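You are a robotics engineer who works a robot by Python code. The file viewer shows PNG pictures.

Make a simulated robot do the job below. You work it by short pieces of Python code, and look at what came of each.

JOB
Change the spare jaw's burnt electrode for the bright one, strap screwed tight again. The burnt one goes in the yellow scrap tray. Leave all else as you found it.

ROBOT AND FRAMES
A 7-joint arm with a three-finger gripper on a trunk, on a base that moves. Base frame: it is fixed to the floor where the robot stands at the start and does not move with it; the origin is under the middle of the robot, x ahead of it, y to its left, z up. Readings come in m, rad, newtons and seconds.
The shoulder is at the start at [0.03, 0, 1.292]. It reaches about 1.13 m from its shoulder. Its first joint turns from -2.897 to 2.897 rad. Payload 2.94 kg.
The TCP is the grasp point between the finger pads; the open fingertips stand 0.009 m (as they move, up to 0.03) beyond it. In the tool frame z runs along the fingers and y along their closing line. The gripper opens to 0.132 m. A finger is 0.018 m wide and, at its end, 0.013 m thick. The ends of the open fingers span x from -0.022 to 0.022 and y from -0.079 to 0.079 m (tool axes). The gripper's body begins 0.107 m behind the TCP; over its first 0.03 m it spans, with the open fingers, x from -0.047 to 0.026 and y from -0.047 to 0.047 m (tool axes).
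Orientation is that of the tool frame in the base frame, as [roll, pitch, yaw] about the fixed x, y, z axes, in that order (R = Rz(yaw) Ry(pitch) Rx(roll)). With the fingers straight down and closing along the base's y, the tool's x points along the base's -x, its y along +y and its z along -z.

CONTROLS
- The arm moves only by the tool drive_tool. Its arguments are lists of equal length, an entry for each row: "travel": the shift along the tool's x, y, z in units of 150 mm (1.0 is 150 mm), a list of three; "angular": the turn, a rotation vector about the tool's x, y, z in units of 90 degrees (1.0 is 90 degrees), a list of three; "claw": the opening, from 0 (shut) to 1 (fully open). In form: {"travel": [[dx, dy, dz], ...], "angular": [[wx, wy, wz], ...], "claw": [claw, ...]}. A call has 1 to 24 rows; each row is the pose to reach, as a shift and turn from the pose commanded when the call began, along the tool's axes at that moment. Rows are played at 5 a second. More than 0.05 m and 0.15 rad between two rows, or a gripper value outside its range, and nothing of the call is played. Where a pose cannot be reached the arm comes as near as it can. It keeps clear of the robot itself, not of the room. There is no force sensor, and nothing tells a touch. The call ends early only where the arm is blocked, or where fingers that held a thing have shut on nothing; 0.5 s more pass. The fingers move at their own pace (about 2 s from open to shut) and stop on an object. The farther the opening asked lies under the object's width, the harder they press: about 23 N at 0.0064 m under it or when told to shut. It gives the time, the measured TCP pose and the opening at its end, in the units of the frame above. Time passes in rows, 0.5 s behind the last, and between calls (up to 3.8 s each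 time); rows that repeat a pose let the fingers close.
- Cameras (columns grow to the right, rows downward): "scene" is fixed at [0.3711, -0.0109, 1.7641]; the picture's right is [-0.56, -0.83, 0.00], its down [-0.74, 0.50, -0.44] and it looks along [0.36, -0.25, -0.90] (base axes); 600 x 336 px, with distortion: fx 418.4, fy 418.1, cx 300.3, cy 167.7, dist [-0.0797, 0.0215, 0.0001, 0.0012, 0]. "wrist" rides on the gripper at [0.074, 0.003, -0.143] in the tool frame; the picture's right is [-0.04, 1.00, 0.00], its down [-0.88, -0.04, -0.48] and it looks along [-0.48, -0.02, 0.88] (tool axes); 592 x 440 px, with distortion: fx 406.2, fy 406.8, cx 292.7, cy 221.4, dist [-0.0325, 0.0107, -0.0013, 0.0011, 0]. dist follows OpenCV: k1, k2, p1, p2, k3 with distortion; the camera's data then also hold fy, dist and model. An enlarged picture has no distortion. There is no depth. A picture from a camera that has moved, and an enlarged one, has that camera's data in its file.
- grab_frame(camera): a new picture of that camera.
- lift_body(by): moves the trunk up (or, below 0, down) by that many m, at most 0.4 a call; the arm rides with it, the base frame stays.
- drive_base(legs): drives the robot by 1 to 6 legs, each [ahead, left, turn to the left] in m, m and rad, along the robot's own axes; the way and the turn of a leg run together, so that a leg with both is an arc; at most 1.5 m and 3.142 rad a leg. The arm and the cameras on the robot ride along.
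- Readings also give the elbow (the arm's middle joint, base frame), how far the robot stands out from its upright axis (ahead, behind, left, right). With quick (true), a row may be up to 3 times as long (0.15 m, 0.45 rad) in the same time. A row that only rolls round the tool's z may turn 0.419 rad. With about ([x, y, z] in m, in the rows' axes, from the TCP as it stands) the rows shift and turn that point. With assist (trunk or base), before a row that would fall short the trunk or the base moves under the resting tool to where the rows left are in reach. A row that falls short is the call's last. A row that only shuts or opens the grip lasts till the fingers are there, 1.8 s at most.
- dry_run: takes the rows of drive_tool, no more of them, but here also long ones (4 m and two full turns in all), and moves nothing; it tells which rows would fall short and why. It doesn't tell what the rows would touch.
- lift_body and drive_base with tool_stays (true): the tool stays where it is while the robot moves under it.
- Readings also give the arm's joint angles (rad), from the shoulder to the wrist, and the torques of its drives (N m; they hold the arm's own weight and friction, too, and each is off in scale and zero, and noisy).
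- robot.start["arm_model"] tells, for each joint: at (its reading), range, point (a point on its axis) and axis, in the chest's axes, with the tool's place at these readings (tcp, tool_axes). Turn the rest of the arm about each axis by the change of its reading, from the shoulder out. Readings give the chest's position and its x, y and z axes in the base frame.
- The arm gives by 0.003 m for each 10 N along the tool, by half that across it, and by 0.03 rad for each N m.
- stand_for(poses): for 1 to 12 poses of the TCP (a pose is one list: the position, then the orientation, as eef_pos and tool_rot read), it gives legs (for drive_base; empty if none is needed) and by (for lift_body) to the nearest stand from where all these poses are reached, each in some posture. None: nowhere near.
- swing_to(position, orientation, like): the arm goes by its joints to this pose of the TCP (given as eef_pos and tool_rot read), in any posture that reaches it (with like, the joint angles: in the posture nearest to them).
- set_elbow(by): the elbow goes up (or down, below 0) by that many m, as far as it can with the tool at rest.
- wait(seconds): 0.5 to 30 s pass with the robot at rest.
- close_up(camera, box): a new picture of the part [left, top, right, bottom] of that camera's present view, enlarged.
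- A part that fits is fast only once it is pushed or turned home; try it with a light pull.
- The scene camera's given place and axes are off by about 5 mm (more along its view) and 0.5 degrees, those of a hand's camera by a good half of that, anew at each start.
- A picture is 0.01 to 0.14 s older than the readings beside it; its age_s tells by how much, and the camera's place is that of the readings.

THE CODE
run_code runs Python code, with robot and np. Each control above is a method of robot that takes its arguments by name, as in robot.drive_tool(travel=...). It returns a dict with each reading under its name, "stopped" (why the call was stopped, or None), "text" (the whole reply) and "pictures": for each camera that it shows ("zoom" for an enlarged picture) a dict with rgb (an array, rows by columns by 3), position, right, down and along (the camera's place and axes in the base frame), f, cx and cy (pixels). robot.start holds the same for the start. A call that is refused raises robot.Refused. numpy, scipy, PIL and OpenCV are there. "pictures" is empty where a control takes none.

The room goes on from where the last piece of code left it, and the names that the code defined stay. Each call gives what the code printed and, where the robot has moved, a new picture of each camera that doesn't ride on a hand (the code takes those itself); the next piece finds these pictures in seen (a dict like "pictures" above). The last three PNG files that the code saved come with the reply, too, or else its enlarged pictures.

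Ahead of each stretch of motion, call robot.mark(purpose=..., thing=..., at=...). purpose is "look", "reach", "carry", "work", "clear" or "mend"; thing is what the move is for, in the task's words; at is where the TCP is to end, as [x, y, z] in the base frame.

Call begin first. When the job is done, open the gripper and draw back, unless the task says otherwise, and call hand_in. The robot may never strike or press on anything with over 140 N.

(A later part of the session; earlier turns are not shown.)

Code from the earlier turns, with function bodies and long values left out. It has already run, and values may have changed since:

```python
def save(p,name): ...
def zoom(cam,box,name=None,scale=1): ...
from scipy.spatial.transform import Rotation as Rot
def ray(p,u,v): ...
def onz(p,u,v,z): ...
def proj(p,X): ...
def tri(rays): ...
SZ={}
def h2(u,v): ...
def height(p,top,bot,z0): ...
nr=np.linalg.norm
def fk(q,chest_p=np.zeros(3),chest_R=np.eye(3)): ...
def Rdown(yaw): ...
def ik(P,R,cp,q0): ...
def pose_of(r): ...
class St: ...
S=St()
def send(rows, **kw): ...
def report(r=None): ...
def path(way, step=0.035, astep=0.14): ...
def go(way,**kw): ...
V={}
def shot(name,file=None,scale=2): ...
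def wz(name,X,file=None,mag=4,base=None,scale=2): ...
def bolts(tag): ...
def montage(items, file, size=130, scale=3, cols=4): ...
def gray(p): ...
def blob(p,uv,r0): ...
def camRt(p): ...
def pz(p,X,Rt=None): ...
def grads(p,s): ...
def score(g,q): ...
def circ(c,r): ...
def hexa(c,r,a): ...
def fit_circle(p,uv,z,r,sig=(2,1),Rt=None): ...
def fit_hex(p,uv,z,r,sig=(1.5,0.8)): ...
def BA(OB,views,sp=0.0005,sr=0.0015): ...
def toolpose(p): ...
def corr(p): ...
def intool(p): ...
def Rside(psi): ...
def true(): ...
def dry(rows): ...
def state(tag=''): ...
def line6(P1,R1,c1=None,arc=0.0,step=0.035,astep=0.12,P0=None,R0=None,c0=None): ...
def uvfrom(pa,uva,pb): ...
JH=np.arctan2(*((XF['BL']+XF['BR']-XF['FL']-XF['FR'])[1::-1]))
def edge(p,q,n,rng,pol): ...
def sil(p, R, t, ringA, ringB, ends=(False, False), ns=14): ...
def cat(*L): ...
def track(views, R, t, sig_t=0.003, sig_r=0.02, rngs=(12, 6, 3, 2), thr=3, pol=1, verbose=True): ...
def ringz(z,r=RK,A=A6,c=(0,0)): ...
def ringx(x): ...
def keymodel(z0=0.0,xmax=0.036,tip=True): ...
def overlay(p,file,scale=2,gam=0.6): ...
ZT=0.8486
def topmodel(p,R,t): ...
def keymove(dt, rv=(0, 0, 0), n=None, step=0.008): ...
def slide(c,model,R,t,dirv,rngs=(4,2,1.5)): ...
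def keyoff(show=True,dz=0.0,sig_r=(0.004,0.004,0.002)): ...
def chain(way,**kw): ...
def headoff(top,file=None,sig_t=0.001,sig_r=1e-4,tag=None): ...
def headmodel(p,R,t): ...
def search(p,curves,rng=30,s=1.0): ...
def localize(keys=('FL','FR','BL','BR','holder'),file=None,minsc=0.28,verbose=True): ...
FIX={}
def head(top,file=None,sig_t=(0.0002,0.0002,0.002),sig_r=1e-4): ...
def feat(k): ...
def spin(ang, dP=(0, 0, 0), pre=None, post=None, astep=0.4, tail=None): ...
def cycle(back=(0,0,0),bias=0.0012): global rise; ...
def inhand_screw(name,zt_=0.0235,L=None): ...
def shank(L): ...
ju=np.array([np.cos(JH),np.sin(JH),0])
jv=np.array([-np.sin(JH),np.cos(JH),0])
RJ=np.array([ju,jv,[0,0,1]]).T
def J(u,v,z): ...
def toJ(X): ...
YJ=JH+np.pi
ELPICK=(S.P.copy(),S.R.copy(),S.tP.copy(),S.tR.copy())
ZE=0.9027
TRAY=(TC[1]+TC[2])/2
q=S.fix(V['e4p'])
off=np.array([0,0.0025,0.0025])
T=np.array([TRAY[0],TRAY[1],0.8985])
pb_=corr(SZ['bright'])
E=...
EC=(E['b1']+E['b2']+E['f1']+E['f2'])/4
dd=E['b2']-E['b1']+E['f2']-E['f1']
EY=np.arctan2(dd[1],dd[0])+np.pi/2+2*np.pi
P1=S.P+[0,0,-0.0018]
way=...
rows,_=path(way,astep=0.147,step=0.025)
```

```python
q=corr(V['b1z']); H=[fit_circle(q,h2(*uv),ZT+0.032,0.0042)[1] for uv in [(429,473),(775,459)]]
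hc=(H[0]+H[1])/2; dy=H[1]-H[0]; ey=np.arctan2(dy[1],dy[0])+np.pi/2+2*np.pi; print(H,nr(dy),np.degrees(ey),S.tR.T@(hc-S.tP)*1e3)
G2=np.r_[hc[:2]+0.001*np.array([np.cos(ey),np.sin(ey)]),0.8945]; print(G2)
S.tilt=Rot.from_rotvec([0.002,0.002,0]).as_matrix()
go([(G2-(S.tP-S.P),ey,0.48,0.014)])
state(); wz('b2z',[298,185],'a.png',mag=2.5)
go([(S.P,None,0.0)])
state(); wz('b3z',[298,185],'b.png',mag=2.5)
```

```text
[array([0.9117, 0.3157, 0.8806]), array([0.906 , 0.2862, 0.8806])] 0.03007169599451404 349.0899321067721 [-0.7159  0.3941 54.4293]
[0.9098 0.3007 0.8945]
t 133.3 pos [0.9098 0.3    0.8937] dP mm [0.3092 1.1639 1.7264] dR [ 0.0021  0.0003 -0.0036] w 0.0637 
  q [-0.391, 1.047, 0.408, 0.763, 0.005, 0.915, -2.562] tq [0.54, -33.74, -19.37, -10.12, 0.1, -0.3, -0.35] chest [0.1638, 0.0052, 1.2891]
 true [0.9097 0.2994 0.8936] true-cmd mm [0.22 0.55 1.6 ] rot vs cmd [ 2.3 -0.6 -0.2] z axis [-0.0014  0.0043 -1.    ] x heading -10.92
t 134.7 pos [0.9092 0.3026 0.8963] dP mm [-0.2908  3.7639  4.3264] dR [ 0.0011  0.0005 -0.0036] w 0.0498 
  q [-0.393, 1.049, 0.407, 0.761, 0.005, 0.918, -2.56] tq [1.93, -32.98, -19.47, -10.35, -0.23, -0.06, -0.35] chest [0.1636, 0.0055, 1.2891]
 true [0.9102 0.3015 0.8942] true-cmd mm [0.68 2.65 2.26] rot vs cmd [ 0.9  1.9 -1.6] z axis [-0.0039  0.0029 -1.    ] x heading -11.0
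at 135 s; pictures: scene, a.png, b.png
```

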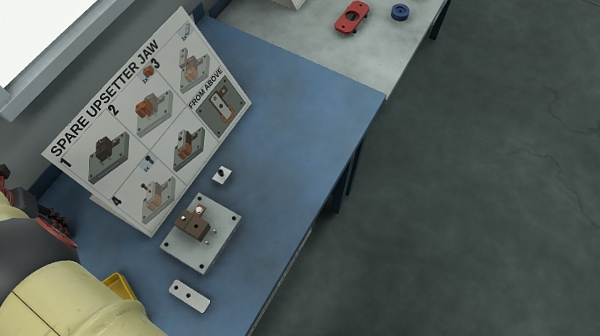

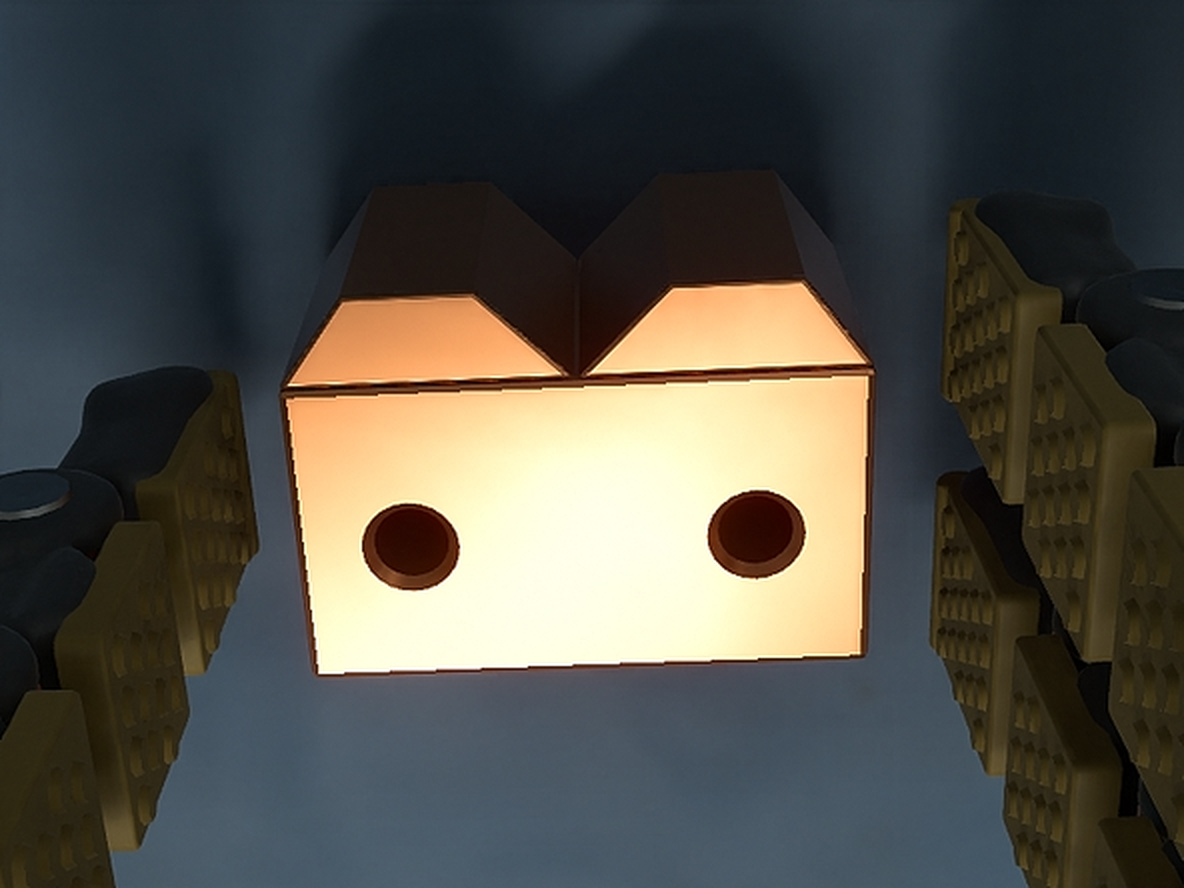

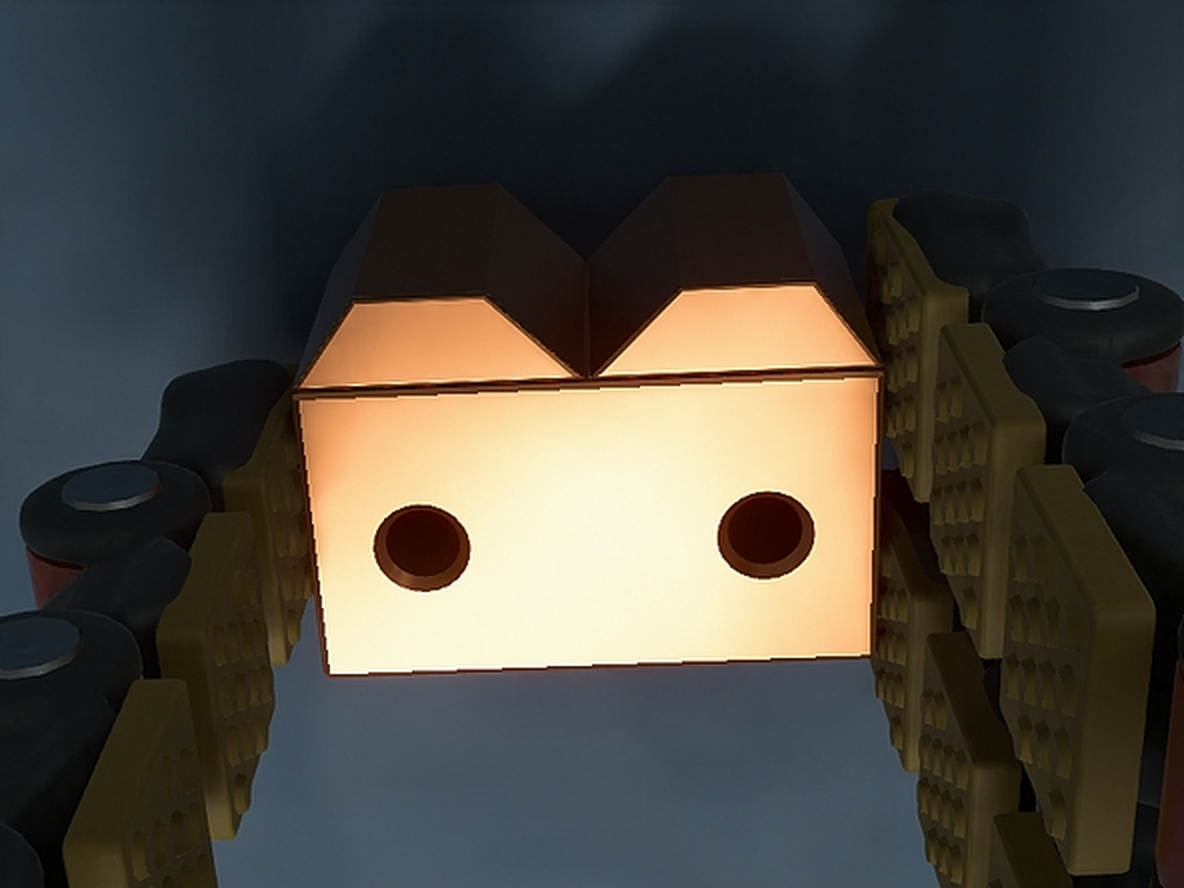

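```python
robot.mark(purpose='carry',thing='bright electrode',at=J(-0.0354,0,0.9165).tolist())
P0=S.P.copy(); off=np.array([-0.001,0.0027,0.0020])
S.tilt=Rot.from_rotvec([0.0035,0.0035,0]).as_matrix()
way=[(P0+[0,0,0.012],None,0),(P0+[-0.005,0.002,0.04],EY-0.04,0),(np.array([0.875,0.305,0.962]),np.radians(335),0),(np.array([0.76,0.262,0.968]),np.radians(281),0),(np.array([0.693,0.04,0.963]),np.radians(214),0),(J(-0.037,0,0.951)-off,YJ,0,0.025)]
rows,_=path(way,astep=0.147); print(len(rows))
go(way,astep=0.147)
localize(); print(toJ(S.tP)); shot('b4','a.png'); wz('b4z',[298,185],'b.png',mag=2.5)
def el_inhand(name,uvs=((422,548),(766,535)),zt_=0.0138):
    F=intool(V[name]); H=[fit_circle(F,h2(*uv),zt_,0.0042)[1] for uv in uvs]; print(name,'holes in tool',(np.array(H)*1e3).round(2).tolist(),'gap %.2f'%(nr(H[0]-H[1])*1e3)); return np.array(H)
H0=el_inhand('e2z',((420,543),(766,530))); H1=el_inhand('b3z'); H2=el_inhand('b4z')
print('old at pick',[(toJ(ELPICK[2]+ELPICK[3]@h)*1e3).round(2) for h in H0])
print('now',[(toJ(S.tP+S.tR@h)*1e3).round(2) for h in H2])
```

```text
21
t 140.1 pos [ 0.7034 -0.0014  0.9539] dP mm [0.8952 1.4096 4.9   ] dR [-0.0025  0.0003  0.0022] w 0.0498 
  q [0.005, 0.293, 0.792, 1.576, 0.005, 0.476, -0.459] tq [0.3, -23.51, -17.13, -8.02, 0.1, -0.26, -0.35] chest [0.1624, 0.0021, 1.2894]
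loc53 ['FL 0.70', 'FR 0.76', 'BL 0.16', 'BR 0.16', 'holder 0.91'] res [0.1 0.2 0.2] corr [ 0.2  -0.6   0.24 -0.17  0.18 -0.02] 
  TCP [ 0.7029 -0.001   0.9528] off [0.39 1.85 3.82] z axis [-0.0005  0.003  -1.    ] yaw -154.21
[-0.0361 -0.0014  0.9528]
e2z holes in tool [[-1.47, -15.86, 13.8], [-0.82, 14.33, 13.8]] gap 30.20
b3z holes in tool [[-1.66, -15.57, 13.8], [-1.72, 14.36, 13.8]] gap 29.93
b4z holes in tool [[-1.65, -15.57, 13.8], [-1.19, 13.8, 13.8]] gap 29.38
old at pick [array([-33.44, -15.38, 902.68]), array([-34.22,  14.8 , 902.69])]
now [array([-34.41, -16.89, 938.98]), array([-34.95,  12.48, 939.06])]
at 140 s; pictures: scene, a.png, b.png
```

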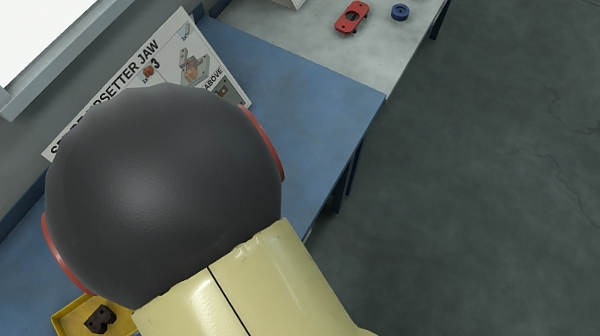

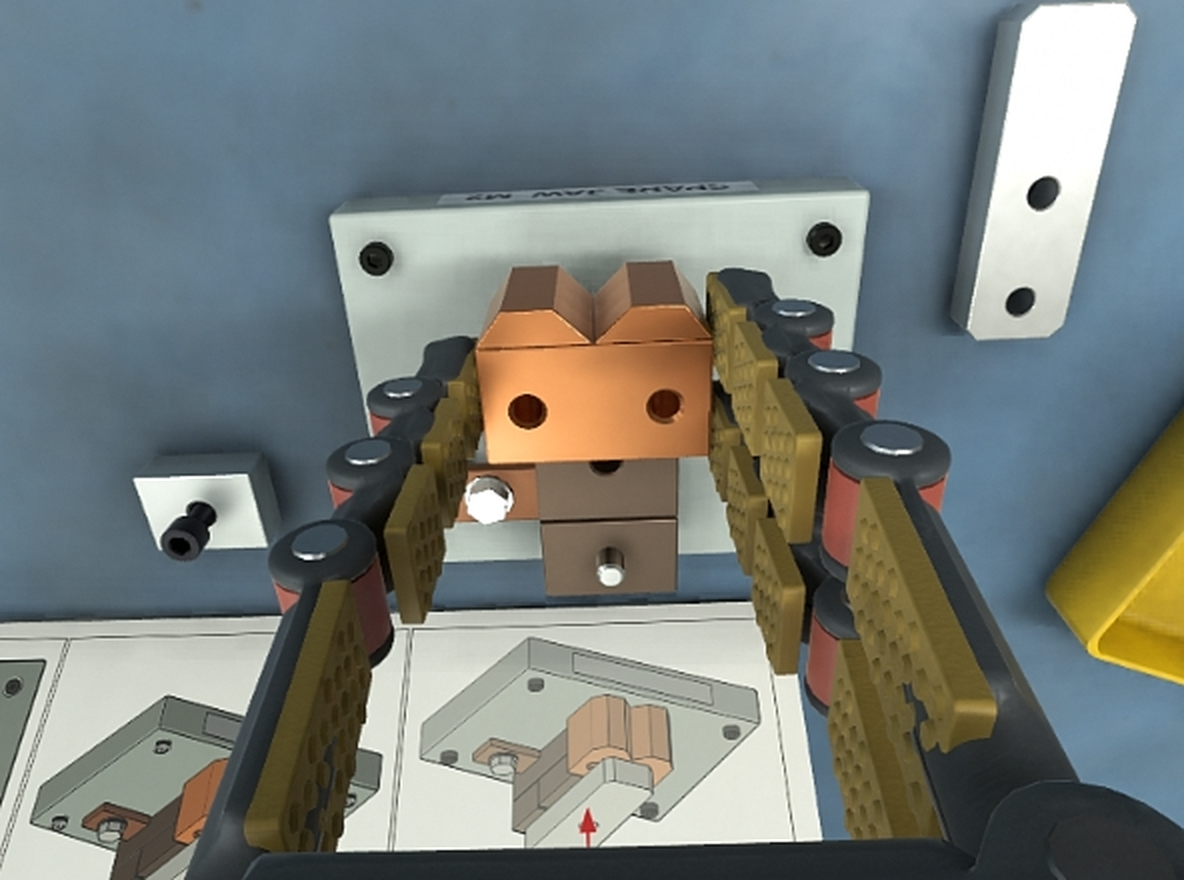

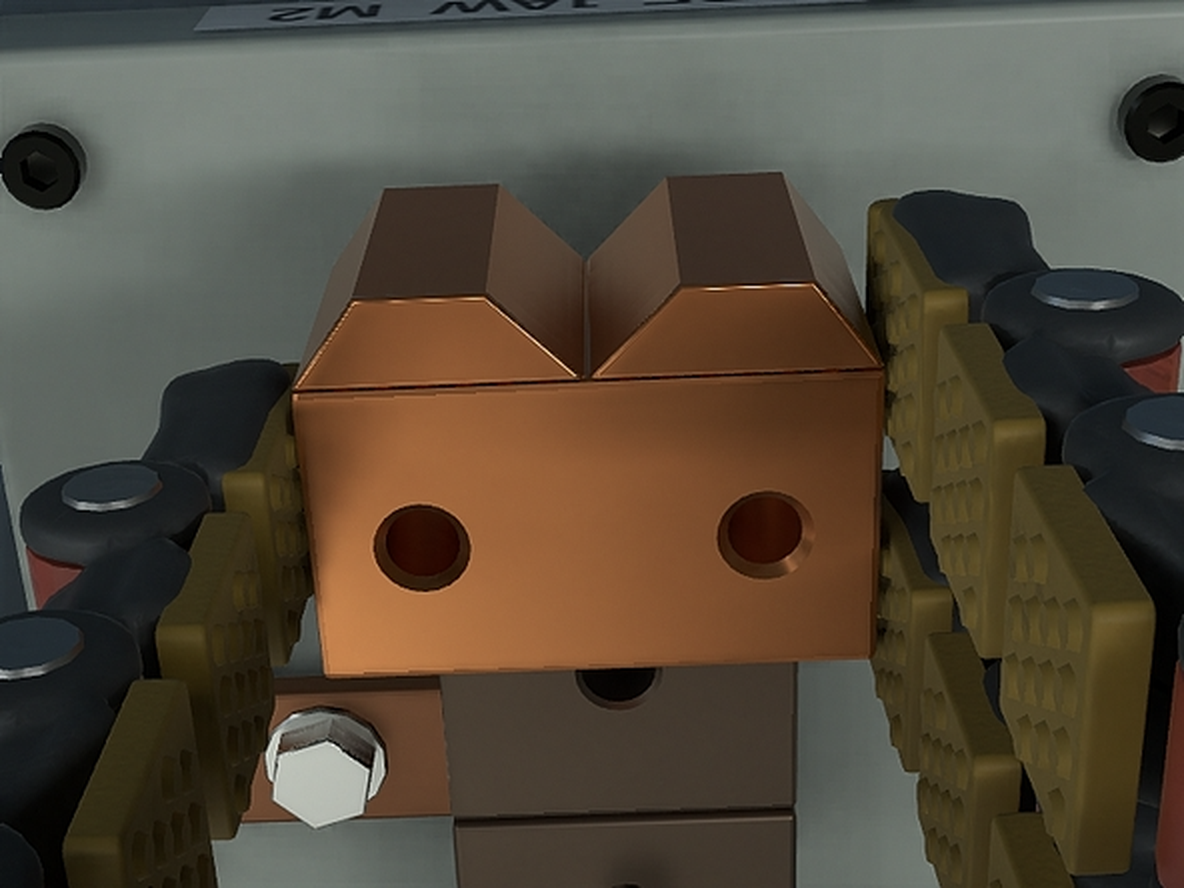

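```python
HB=np.array([-0.0018,-0.0006,0.0461])
def eloff():
    localize(); e=S.tP+S.tR@HB-J(-0.034,0,0.8706); print('electrode foot - seat (u,v,z) mm',(RJ.T@e*1e3).round(2)); return e
e=S.tP+S.tR@HB-J(-0.034,0,0.8706); print(e)
go([(S.P-e+[0,-0.0004,0.0192],YJ-0.002,0,0.007)])
e=eloff()
```

```text
[ 0.0005 -0.0018  0.0361]
t 141.1 pos [ 0.7018 -0.0002  0.9362] dP mm [-0.1633  1.2431  4.1182] dR [-0.0012 -0.0024  0.0051] w 0.0498 
  q [0.002, 0.323, 0.805, 1.56, 0.005, 0.449, -0.457] tq [0.44, -23.77, -17.03, -7.37, 0.21, -0.15, -0.36] chest [0.1627, 0.0022, 1.2894]
loc54 ['FL 0.71', 'FR 0.78', 'BL 0.16', 'BR 0.12', 'holder 0.92'] res [0.2 0.3 0.2] corr [-0.39 -0.28  0.39  0.03  0.45  1.09] 
  TCP [0.7023 0.0008 0.9349] off [0.34 2.27 2.83] z axis [-0.0009  0.0018 -1.    ] yaw -154.19
electrode foot - seat (u,v,z) mm [-0.07 -0.01 18.21]
at 141 s; pictures: scene, 496_zoom.png, 497_zoom.png, 498_zoom.png
```

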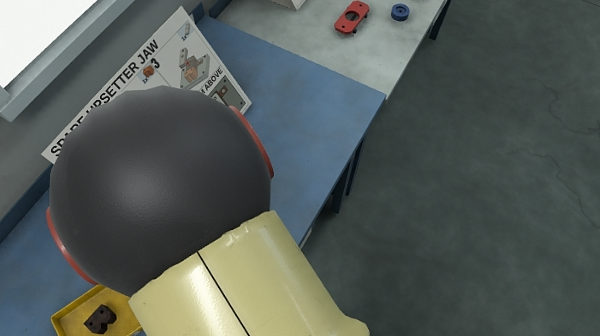

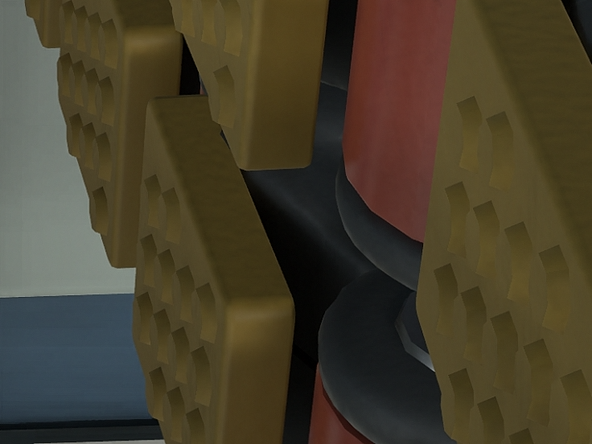

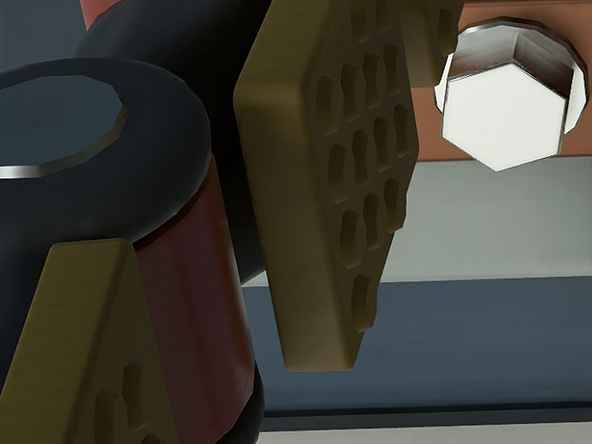

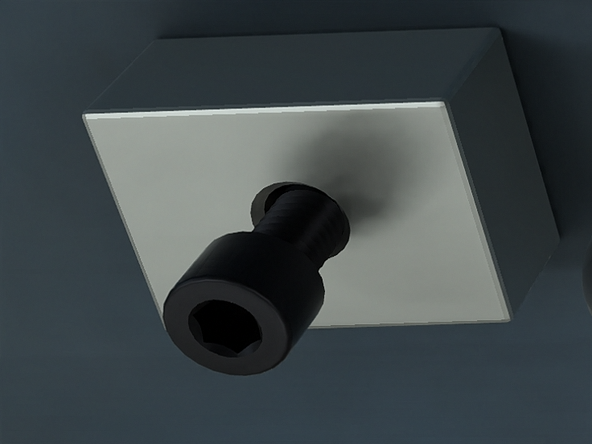

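```python
go([(S.P+[0,0,-0.008],None,0,0.0027)])
e=eloff()
if e[2]<0.0118:
    go([(S.P+[0,0,-e[2]-0.002],None,0,0.003)])
    e=eloff()
wz('b5z',[298,185],'b.png',mag=2.5)
```

```text
t 142.1 pos [0.7005 0.0008 0.9281] dP mm [-1.4633  2.2431  4.0182] dR [-0.0012 -0.0024  0.0051] w 0.0498 
  q [0.002, 0.318, 0.845, 1.529, 0.007, 0.445, -0.457] tq [0.53, -23.09, -16.26, -6.53, 0.13, 0.09, -0.3] chest [0.1628, 0.0023, 1.2894]
loc55 ['FL 0.66', 'FR 0.77', 'BL 0.16', 'BR 0.22', 'holder 0.95'] res [0.1 0.1 0. ] corr [ 1.24  0.7   0.93  0.14 -0.09  0.01] 
  TCP [0.7021 0.0006 0.9274] off [0.1 2.  3.3] z axis [-0.0014  0.0019 -1.    ] yaw -154.19
electrode foot - seat (u,v,z) mm [-0.43 -0.13 10.68]
t 143.4 pos [0.7017 0.0008 0.9167] dP mm [-0.2633  2.2431  5.2978] dR [-0.0036 -0.0069  0.0051] w 0.0498 
  q [0.0, 0.342, 0.848, 1.515, 0.0, 0.431, -0.45] tq [0.06, -19.96, -14.26, -7.17, 0.07, -0.96, -0.23] chest [0.1613, 0.0013, 1.2889]
loc56 ['FL 0.66', 'FR 0.77', 'BL 0.16', 'BR 0.39', 'holder 0.92'] res [0.1 0.  0.4 0.4] corr [ 0.69  0.78  0.66  0.06 -0.29  0.75] 
  TCP [0.7021 0.0011 0.9171] off [0.18 2.52 5.71] z axis [ 0.0011  0.0002 -1.    ] yaw -154.17
electrode foot - seat (u,v,z) mm [-0.06  0.19  0.42]
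at 143 s; pictures: scene, b.png
```

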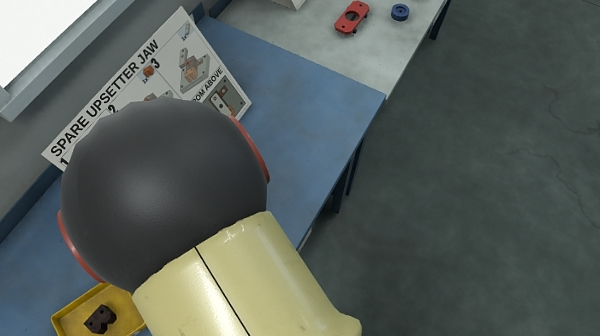

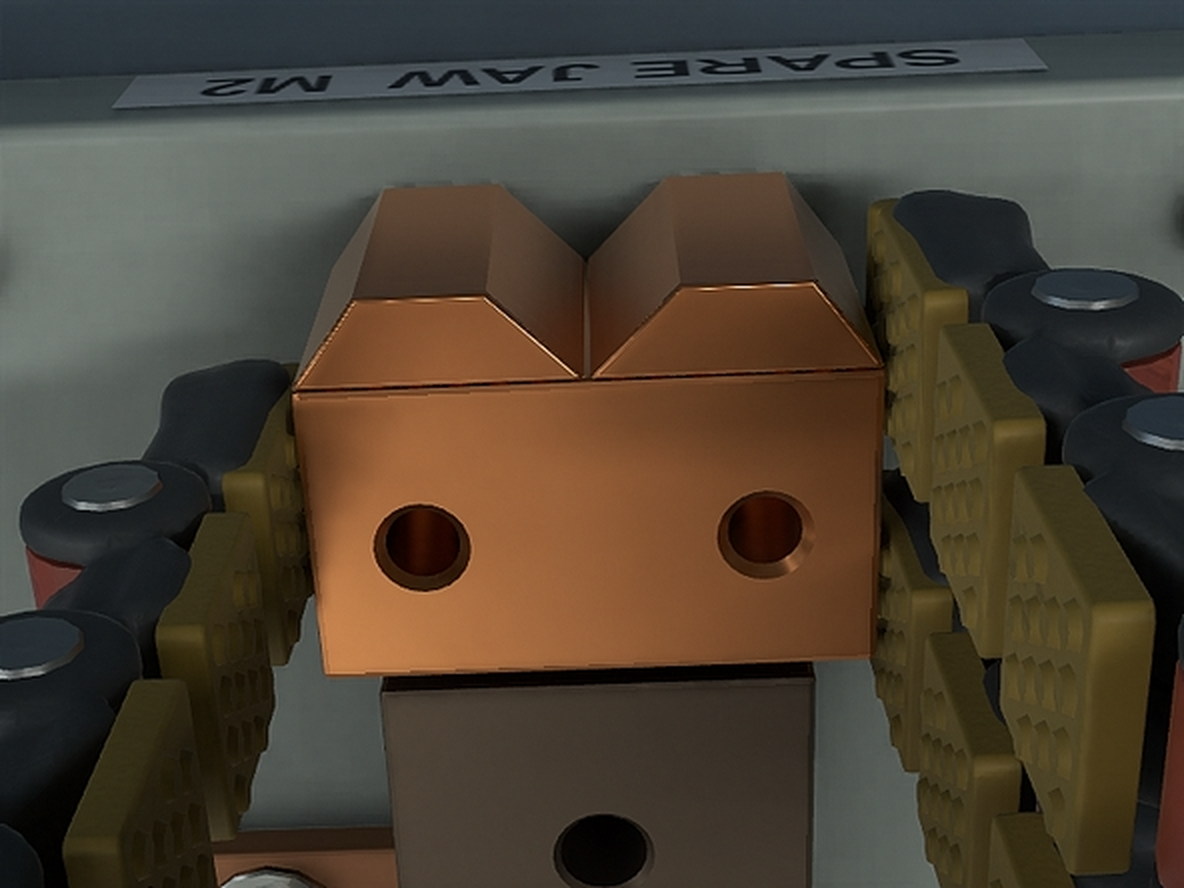

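```python
robot.mark(purpose='clear',thing='bright electrode',at=J(-0.0356,0,0.946).tolist())
P1=S.P+[0,0,0.0015]
go([(P1,None,0),(P1,None,0.48),(P1+[0,0,0.031],None,0.48,0.016)])
localize(); FIX['b6']=S.fix; wz('b6z',[298,185],'b.png',mag=2); wz('b6h',J(-0.04,0,ZE),mag=4); wz('b6s',[520,90],mag=2)
for nm,fx in (('e1h',FIX['e1']),('b6h',S.fix)):
    q=fx(V[nm]); cur=[circ(J(-0.034,s*0.015,ZE),0.0042) for s in (-1,1)]
    d,s=search(q,cur,rng=20); X=onz(q,*(pz(q,J(-0.034,0,ZE))[0]+d),ZE); print(nm,(toJ(X)*1e3).round(2),s)
q=S.fix(V['b6s']); ZS=ZT+0.014
w=FIX['e1'](V['e1']); Hs=[onz(w,*h2(*uv),ZS) for uv in [(1044,196),(1020,307)]]
H=[]
for h,r in zip(Hs,(0.0049,0.0047)):
    d,s=search(q,[circ(h,r)],rng=10); H.append(onz(q,*(pz(q,h)[0]+d),ZS))
print([(toJ(h)*1e3).round(2) for h in H],nr(H[1]-H[0])); SH=H
sy=np.arctan2(*(H[1]-H[0])[1::-1])+np.pi; print(np.degrees(sy))
robot.mark(purpose='reach',thing='strap',at=[H[0][0],H[0][1],0.8835])
off=np.array([0.0,0.0025,0.003]); GS=np.r_[H[0][:2]+0.0005*jv[:2],0.8835]
go([(J(-0.04,0.03,0.955)-off,None,0.42),(GS-0.015*jv+[0,0,0.06]-off,YJ,0.36),(GS+[0,0,0.022]-off,None,0.35)],step=0.028)
state(); shot('p6','a.png'); wz('p6z',[298,175],mag=2)
```

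```text
t 145.3 pos [0.7012 0.0015 0.9462] dP mm [-0.7633  2.9431  2.2978] dR [-0.0041 -0.006   0.0051] w 0.0637 
  q [0.0, 0.288, 0.829, 1.548, -0.002, 0.471, -0.449] tq [-0.33, -21.24, -15.59, -7.31, 0.02, -0.16, -0.27] chest [0.1624, 0.0008, 1.2886]
loc57 ['FL 0.72', 'FR 0.79', 'BL 0.14', 'BR 0.79', 'holder 0.94'] res [0.2 0.1 0.3 0.1] corr [-0.15  0.84  0.79  0.23  0.01  0.47] 
  TCP [0.7017 0.0007 0.946 ] off [-0.27  2.17  2.07] z axis [ 0.0014 -0.0005 -1.    ] yaw -154.19
e1h [-34.07  -0.03 902.7 ] 0.4540570194172201
b6h [-33.81   0.16 902.7 ] 0.892735720423275
[array([-59.7 , 126.77, 862.6 ]), array([-27.81, 126.5 , 862.6 ])] 0.03189568852502808
205.14840580368582
t 147.4 pos [0.6237 0.104  0.9037] dP mm [-2.273   1.6936  1.2   ] dR [-0.0034 -0.0023  0.0012] w 0.0476 
  q [-0.232, 0.25, 0.922, 1.655, 0.003, 0.312, -0.22] tq [0.76, -19.84, -13.49, -5.5, 0.13, -0.32, -0.29] chest [0.1632, 0.0029, 1.2886]
 true [0.6255 0.1048 0.9036] true-cmd mm [-0.48  2.45  1.09] rot vs cmd [-2.7 -3.   1.9] z axis [-0.0005  0.0008 -1.    ] x heading -154.25
at 147 s; pictures: scene, b.png, a.png
```

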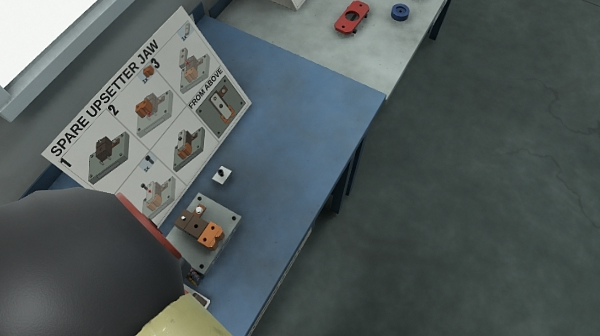

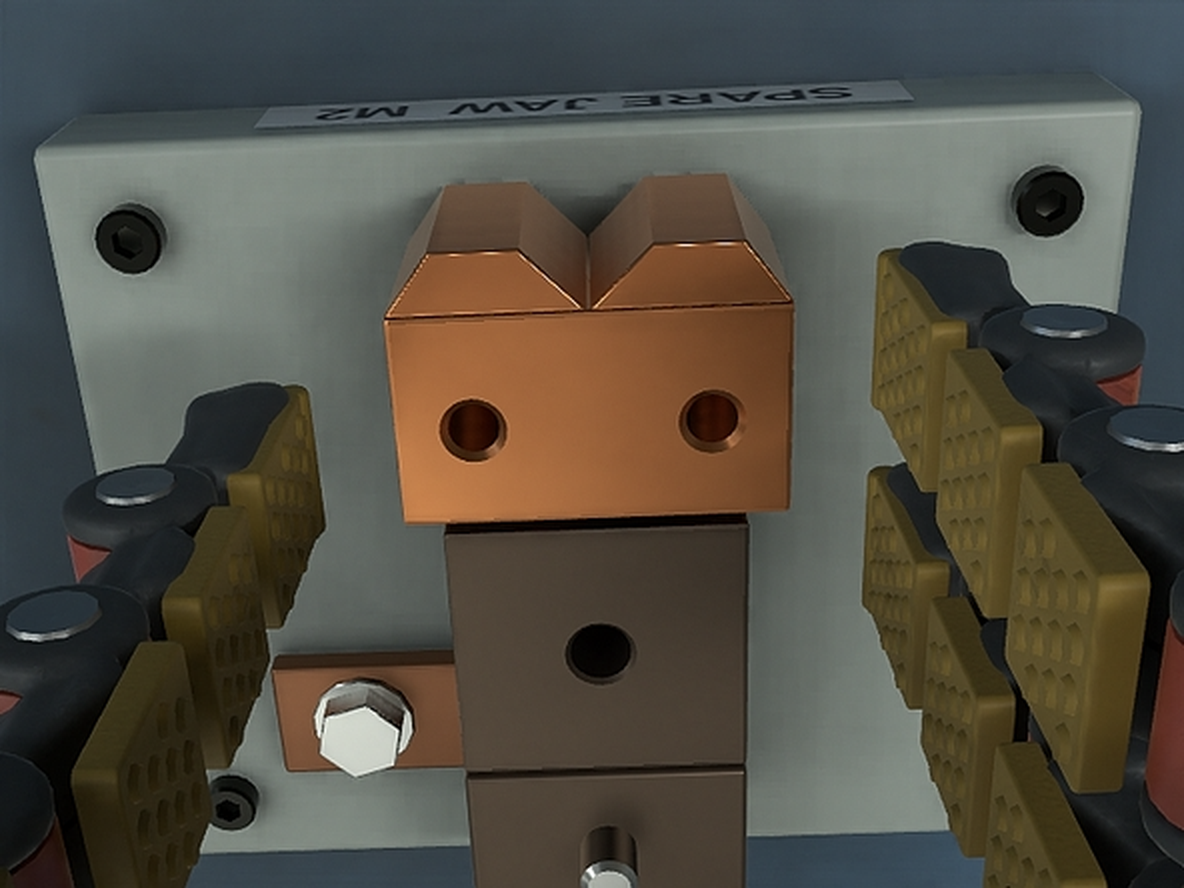

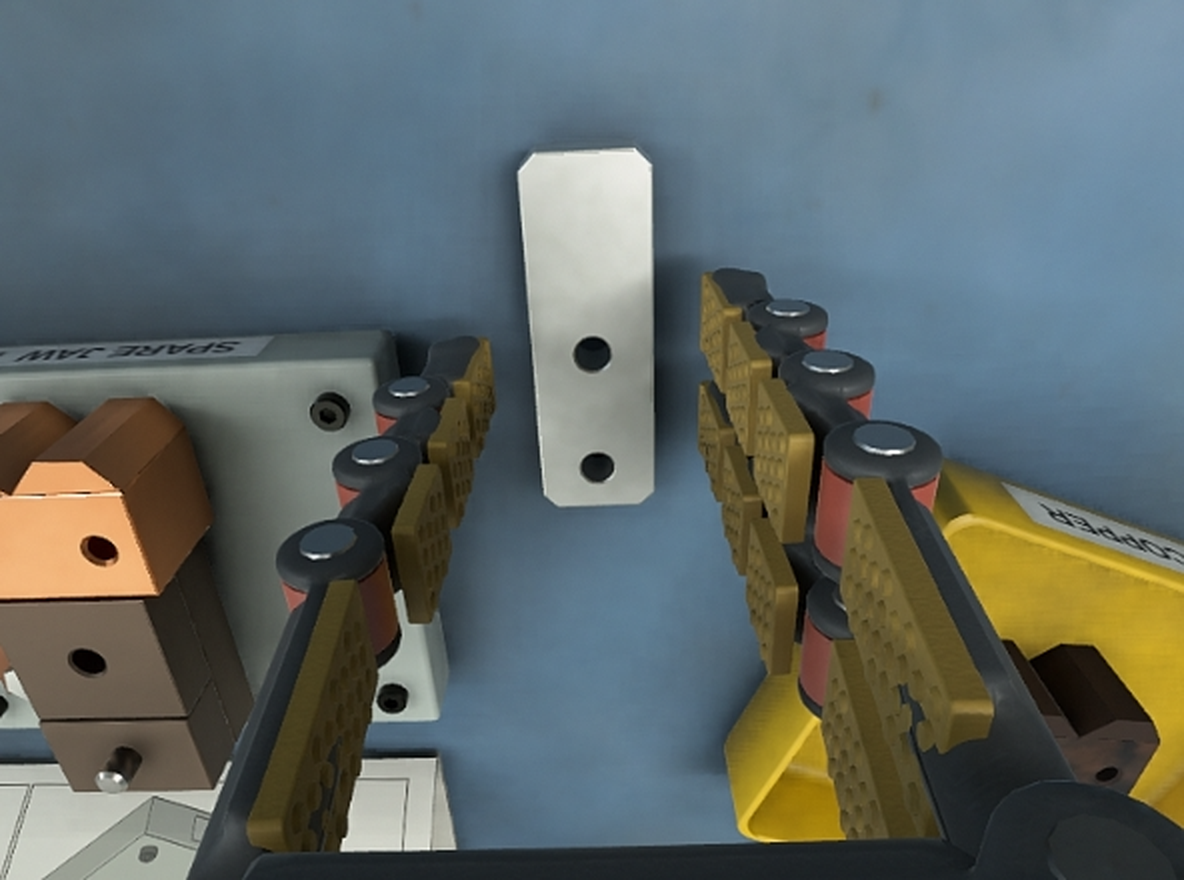

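```python
localize(); FIX['p6']=S.fix
p=wz('p6e',J(-0.04,0.015,0.892),'a.png',mag=4); q=S.fix(p)
h=J(-0.034,0.015,ZE); d,s=search(q,[circ(h,0.0042)],rng=15); r1=ray(q,*(pz(q,h)[0]+d)); overlay(q,'a.png',gam=0.8)
q2=FIX['b6'](V['b6h']); d,s2=search(q2,[circ(h,0.0042)],rng=15); r2=ray(q2,*(pz(q2,h)[0]+d))
X,e=tri([r1,r2]); print(toJ(X)*1e3,e,s,s2)
V['sc_el']=zoom('scene',[160,205,260,261],'b.png',2); q3=corr(V['sc_el']); d,s3=search(q3,[circ(h,0.0042),circ(J(-0.034,-0.015,ZE),0.0042)],rng=4); r3=ray(q3,*(pz(q3,h)[0]+d)); print(toJ(onz(q3,*(pz(q3,h)[0]+d),ZE))*1e3)
X,e=tri([r1,r2,r3]); print(toJ(X)*1e3,e)
print(toJ(S.tP)*1e3)
```

```text
loc58 ['FL 0.75', 'BL 0.86'] res [0.1 0. ] corr [ 0.28  0.44 -0.03  0.03 -0.02 -0.07] 
  TCP [0.6258 0.1052 0.9036] off [-0.2   2.89  1.06] z axis [-0.0004  0.0008 -1.    ] yaw -154.26
[-33.7286  15.1705 902.3689] [4.517979001705489e-05, 4.5179790016937735e-05] 1.2336553173347837 0.7417740970697327
[-33.6098  15.1374 902.7   ]
[-33.6173  15.1246 902.3078] [0.00010615083813311477, 7.46431986079988e-05, 0.00014129129688354836]
[-59.7194 127.703  903.5636]
at 147 s; pictures: a.png, b.png
```

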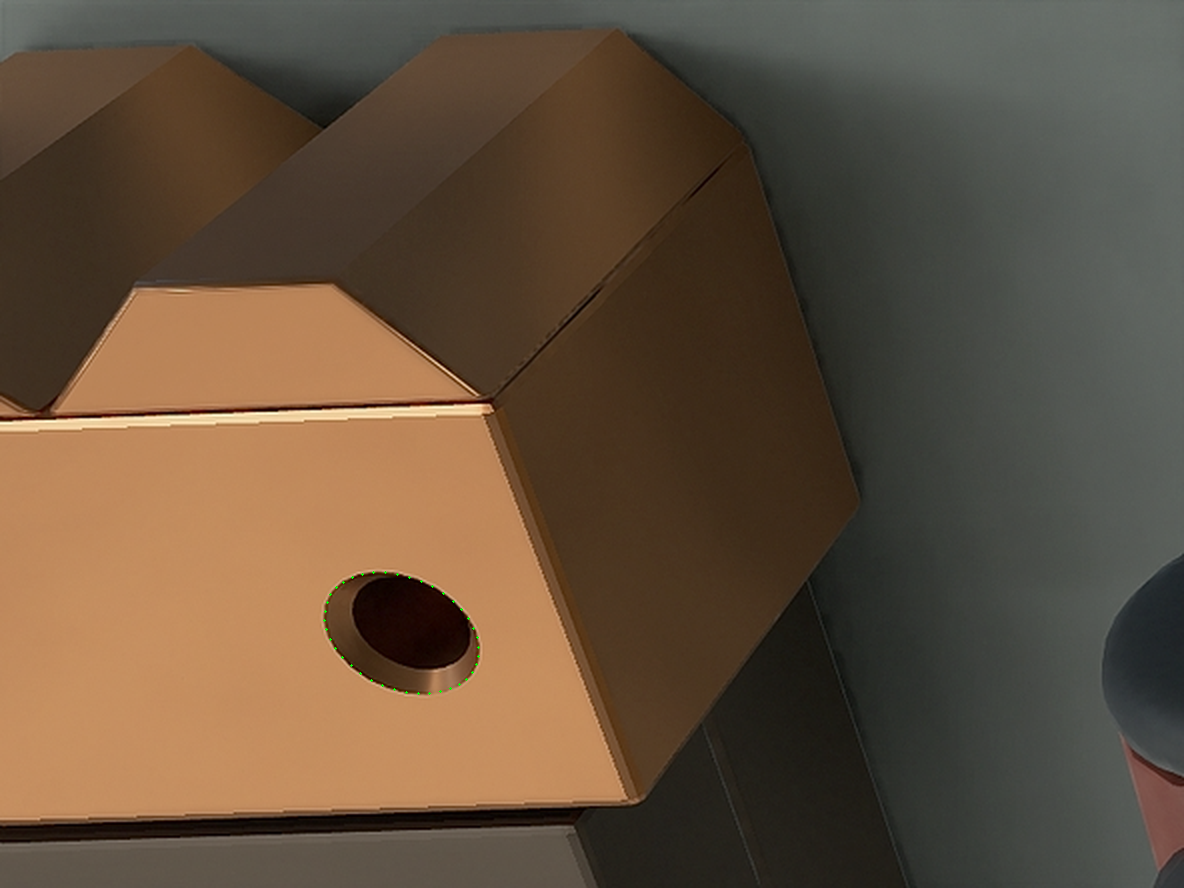

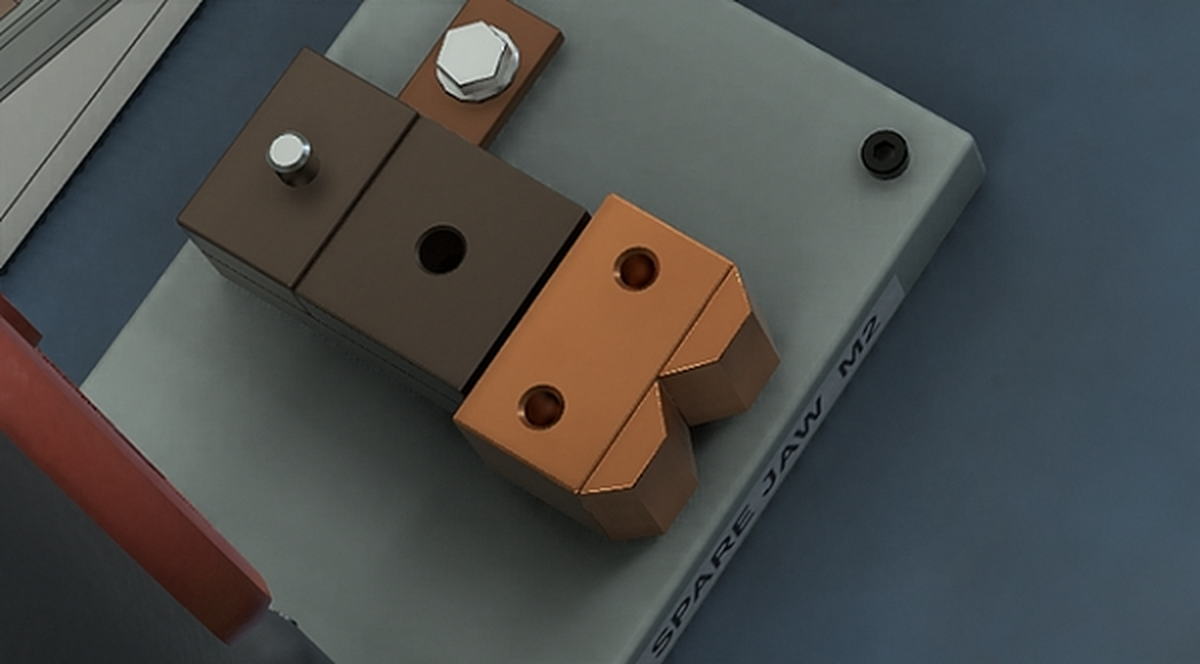

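```python
go([(np.r_[S.P[:2]-0.0003*jv[:2],0.8835-0.003],None,0.33,0.011),(np.r_[S.P[:2]-0.0003*jv[:2],0.8835-0.003],None,0.0)])
localize(keys=('FL','BL')); wz('p7z',[298,175],mag=2); zgrip=S.tP[2]-ZS; print('top in tool',zgrip)
robot.mark(purpose='carry',thing='strap',at=J(0,0,0.9376).tolist())
off=np.array([0.0,0.0021,0.003]); P0=S.P.copy()
go([(P0+[0,0,0.012],None,0),(P0+[0,0,0.05],None,0,0.02),(J(-0.05,0.105,0.958)-off,None,0),(J(-0.012,0.025,0.963)-off,None,0),(J(0,0.0005,0.956)-off,None,0,0.015)],step=0.028)
localize(); shot('p8','a.png'); wz('p8z',[298,175],'b.png',mag=2); print(toJ(S.tP)*1e3)
def strap_inhand(name,zt_):
    F=intool(V[name]); H=[]
    for h,r in (([0,-0.0005,zt_],0.0049),([-0.032,-0.0005,zt_],0.0047)):
        d,s=search(F,[circ(h,r)],rng=12); H.append(onz(F,*(pz(F,h)[0]+d),zt_))
    print(name,(np.array(H)*1e3).round(2).tolist(),round(nr(H[0]-H[1])*1e3,2)); return np.array(H)
strap_inhand('p2z',0.0209); strap_inhand('p7z',zgrip); HS=strap_inhand('p8z',zgrip)
print([(toJ(S.tP+S.tR@h)*1e3).round(2) for h in HS])
```

```text
t 149.5 pos [0.6251 0.1047 0.8831] dP mm [-1.0028  2.6641  2.6   ] dR [ 0.001  -0.0046  0.0011] w 0.0298 
  q [-0.23, 0.283, 0.958, 1.609, 0.014, 0.284, -0.234] tq [-0.25, -19.76, -13.96, -5.81, 0.06, -0.33, -0.21] chest [0.163, 0.0025, 1.2886]
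loc59 ['FL 0.76', 'BL 0.14'] res [0.] corr [-0.27  0.44 -0.25  0.04  0.02  0.  ] 
  TCP [0.6262 0.1046 0.8817] off [0.07 2.55 1.2 ] z axis [ 0.0006  0.0034 -1.    ] yaw -154.24
top in tool 0.019095829905160788
t 152.3 pos [0.7334 0.0179 0.9565] dP mm [-1.2461  3.6504  3.5   ] dR [ 0.0019 -0.0065  0.0011] w 0.0298 
  q [-0.028, 0.328, 0.799, 1.471, 0.01, 0.538, -0.429] tq [-0.32, -23.94, -17.08, -8.2, 0.03, -0.24, -0.26] chest [0.1622, -0.0002, 1.2878]
loc60 ['FL 0.87', 'FR 0.70', 'BL 0.14', 'BR 0.50', 'holder 0.83'] res [0.1 0.1 0.5 0.2] corr [-0.66  1.63 -0.01  0.55  0.25  1.09] 
  TCP [0.7345 0.0173 0.9556] off [-0.11  3.    2.61] z axis [-0.0001  0.0041 -1.    ] yaw -154.22
[  0.2906   1.3642 955.6115]
p2z [[0.35, -0.64, 20.9], [-31.67, -0.85, 20.9]] 32.02
p7z [[1.2, -0.67, 19.1], [-30.43, -0.95, 19.1]] 31.64
p8z [[1.22, -0.61, 19.1], [-30.46, -0.88, 19.1]] 31.69
[array([ -0.9 ,   0.83, 936.51]), array([ 30.79,   0.64, 936.57])]
at 152 s; pictures: scene, a.png, b.png
```

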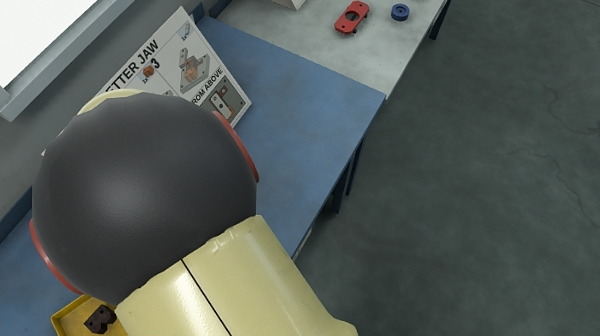

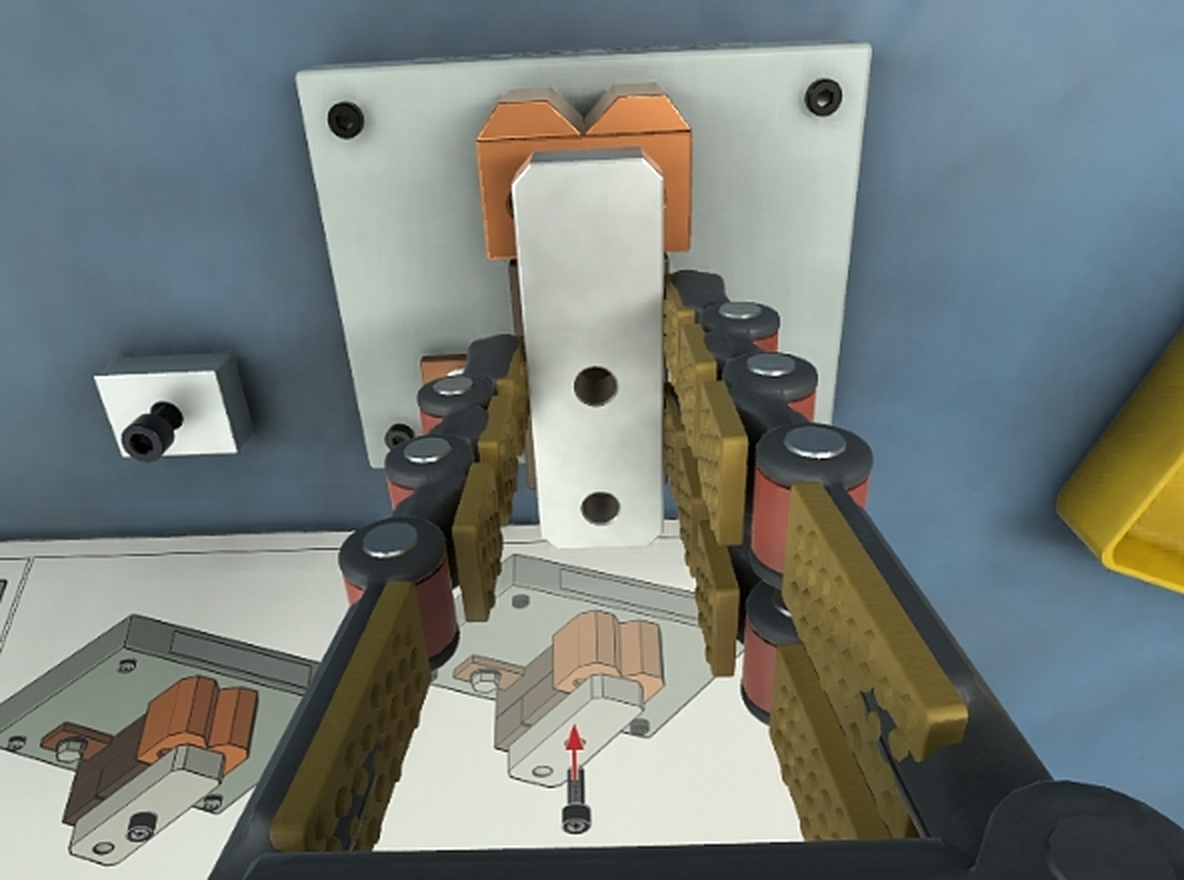

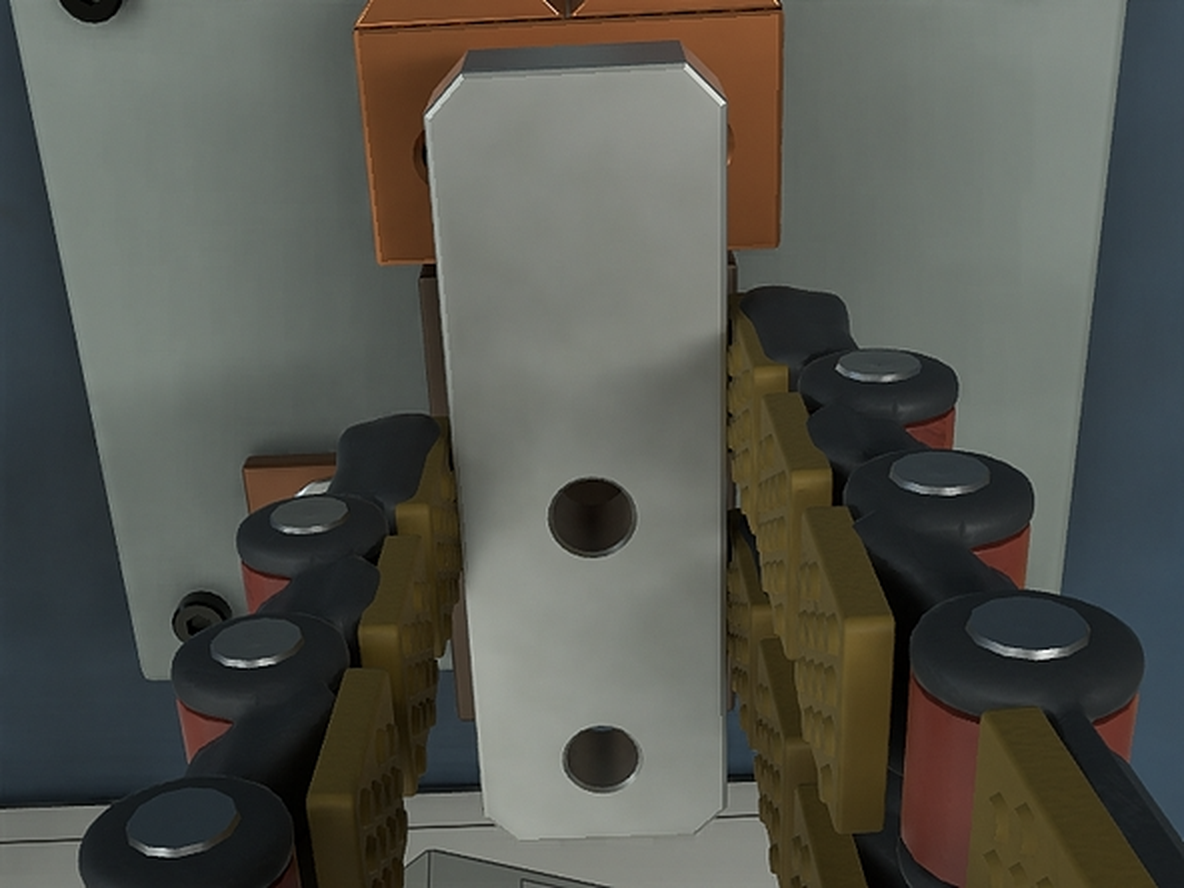

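```python
HS=strap_inhand('p8z',0.0204)
def stoff():
    W=[S.tP+S.tR@h for h in HS]; e=(W[0]+W[1])/2-J(0.016,0,0.9167); a=np.arctan2(*(W[1]-W[0])[1::-1])-JH
    print('strap - seat',(RJ.T@e*1e3).round(2),'angle',round(np.degrees(a),2)); return e,a
e,a=stoff()
S.tilt=Rot.from_rotvec([0.002,0.0035,0]).as_matrix()
go([(S.P-e+[0,0,0.012],YJ-a*0.7,0,0.004)])
localize(); e,a=stoff()
if nr(e[:2])<0.001:
    go([(S.P-e*[0.6,0.6,0]+[0,0,-0.003],None,0,0.004),(S.P-e*[0.6,0.6,0]+[0,0,-0.0075],None,0,0.003)])
    localize(); e,a=stoff()
wz('p9z',[298,175],'b.png',mag=2)
```

```text
p8z [[0.62, -0.65, 20.4], [-31.29, -0.94, 20.4]] 31.91
strap - seat [-0.34  0.68 18.54] angle -0.36
t 153.2 pos [0.7348 0.0151 0.9491] dP mm [-0.4471  1.3214  2.6353] dR [ 0.0025 -0.0046 -0.0033] w 0.0298 
  q [-0.024, 0.342, 0.803, 1.463, 0.01, 0.529, -0.435] tq [-0.08, -24.33, -17.11, -7.85, 0.02, -0.22, -0.26] chest [0.1625, -0.0002, 1.2878]
loc61 ['FL 0.88', 'FR 0.71', 'BL 0.17', 'BR 0.29', 'holder 0.85'] res [0.2 0.2 0.9 0.1] corr [-0.66  1.95  0.54 -0.06  0.01  2.3 ] 
  TCP [0.7356 0.0155 0.9486] off [0.37 1.75 2.11] z axis [ 0.0004  0.0067 -1.    ] yaw -154.23
strap - seat [-0.07 -1.3  11.52] angle -0.37
at 153 s; pictures: scene, b.png
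```

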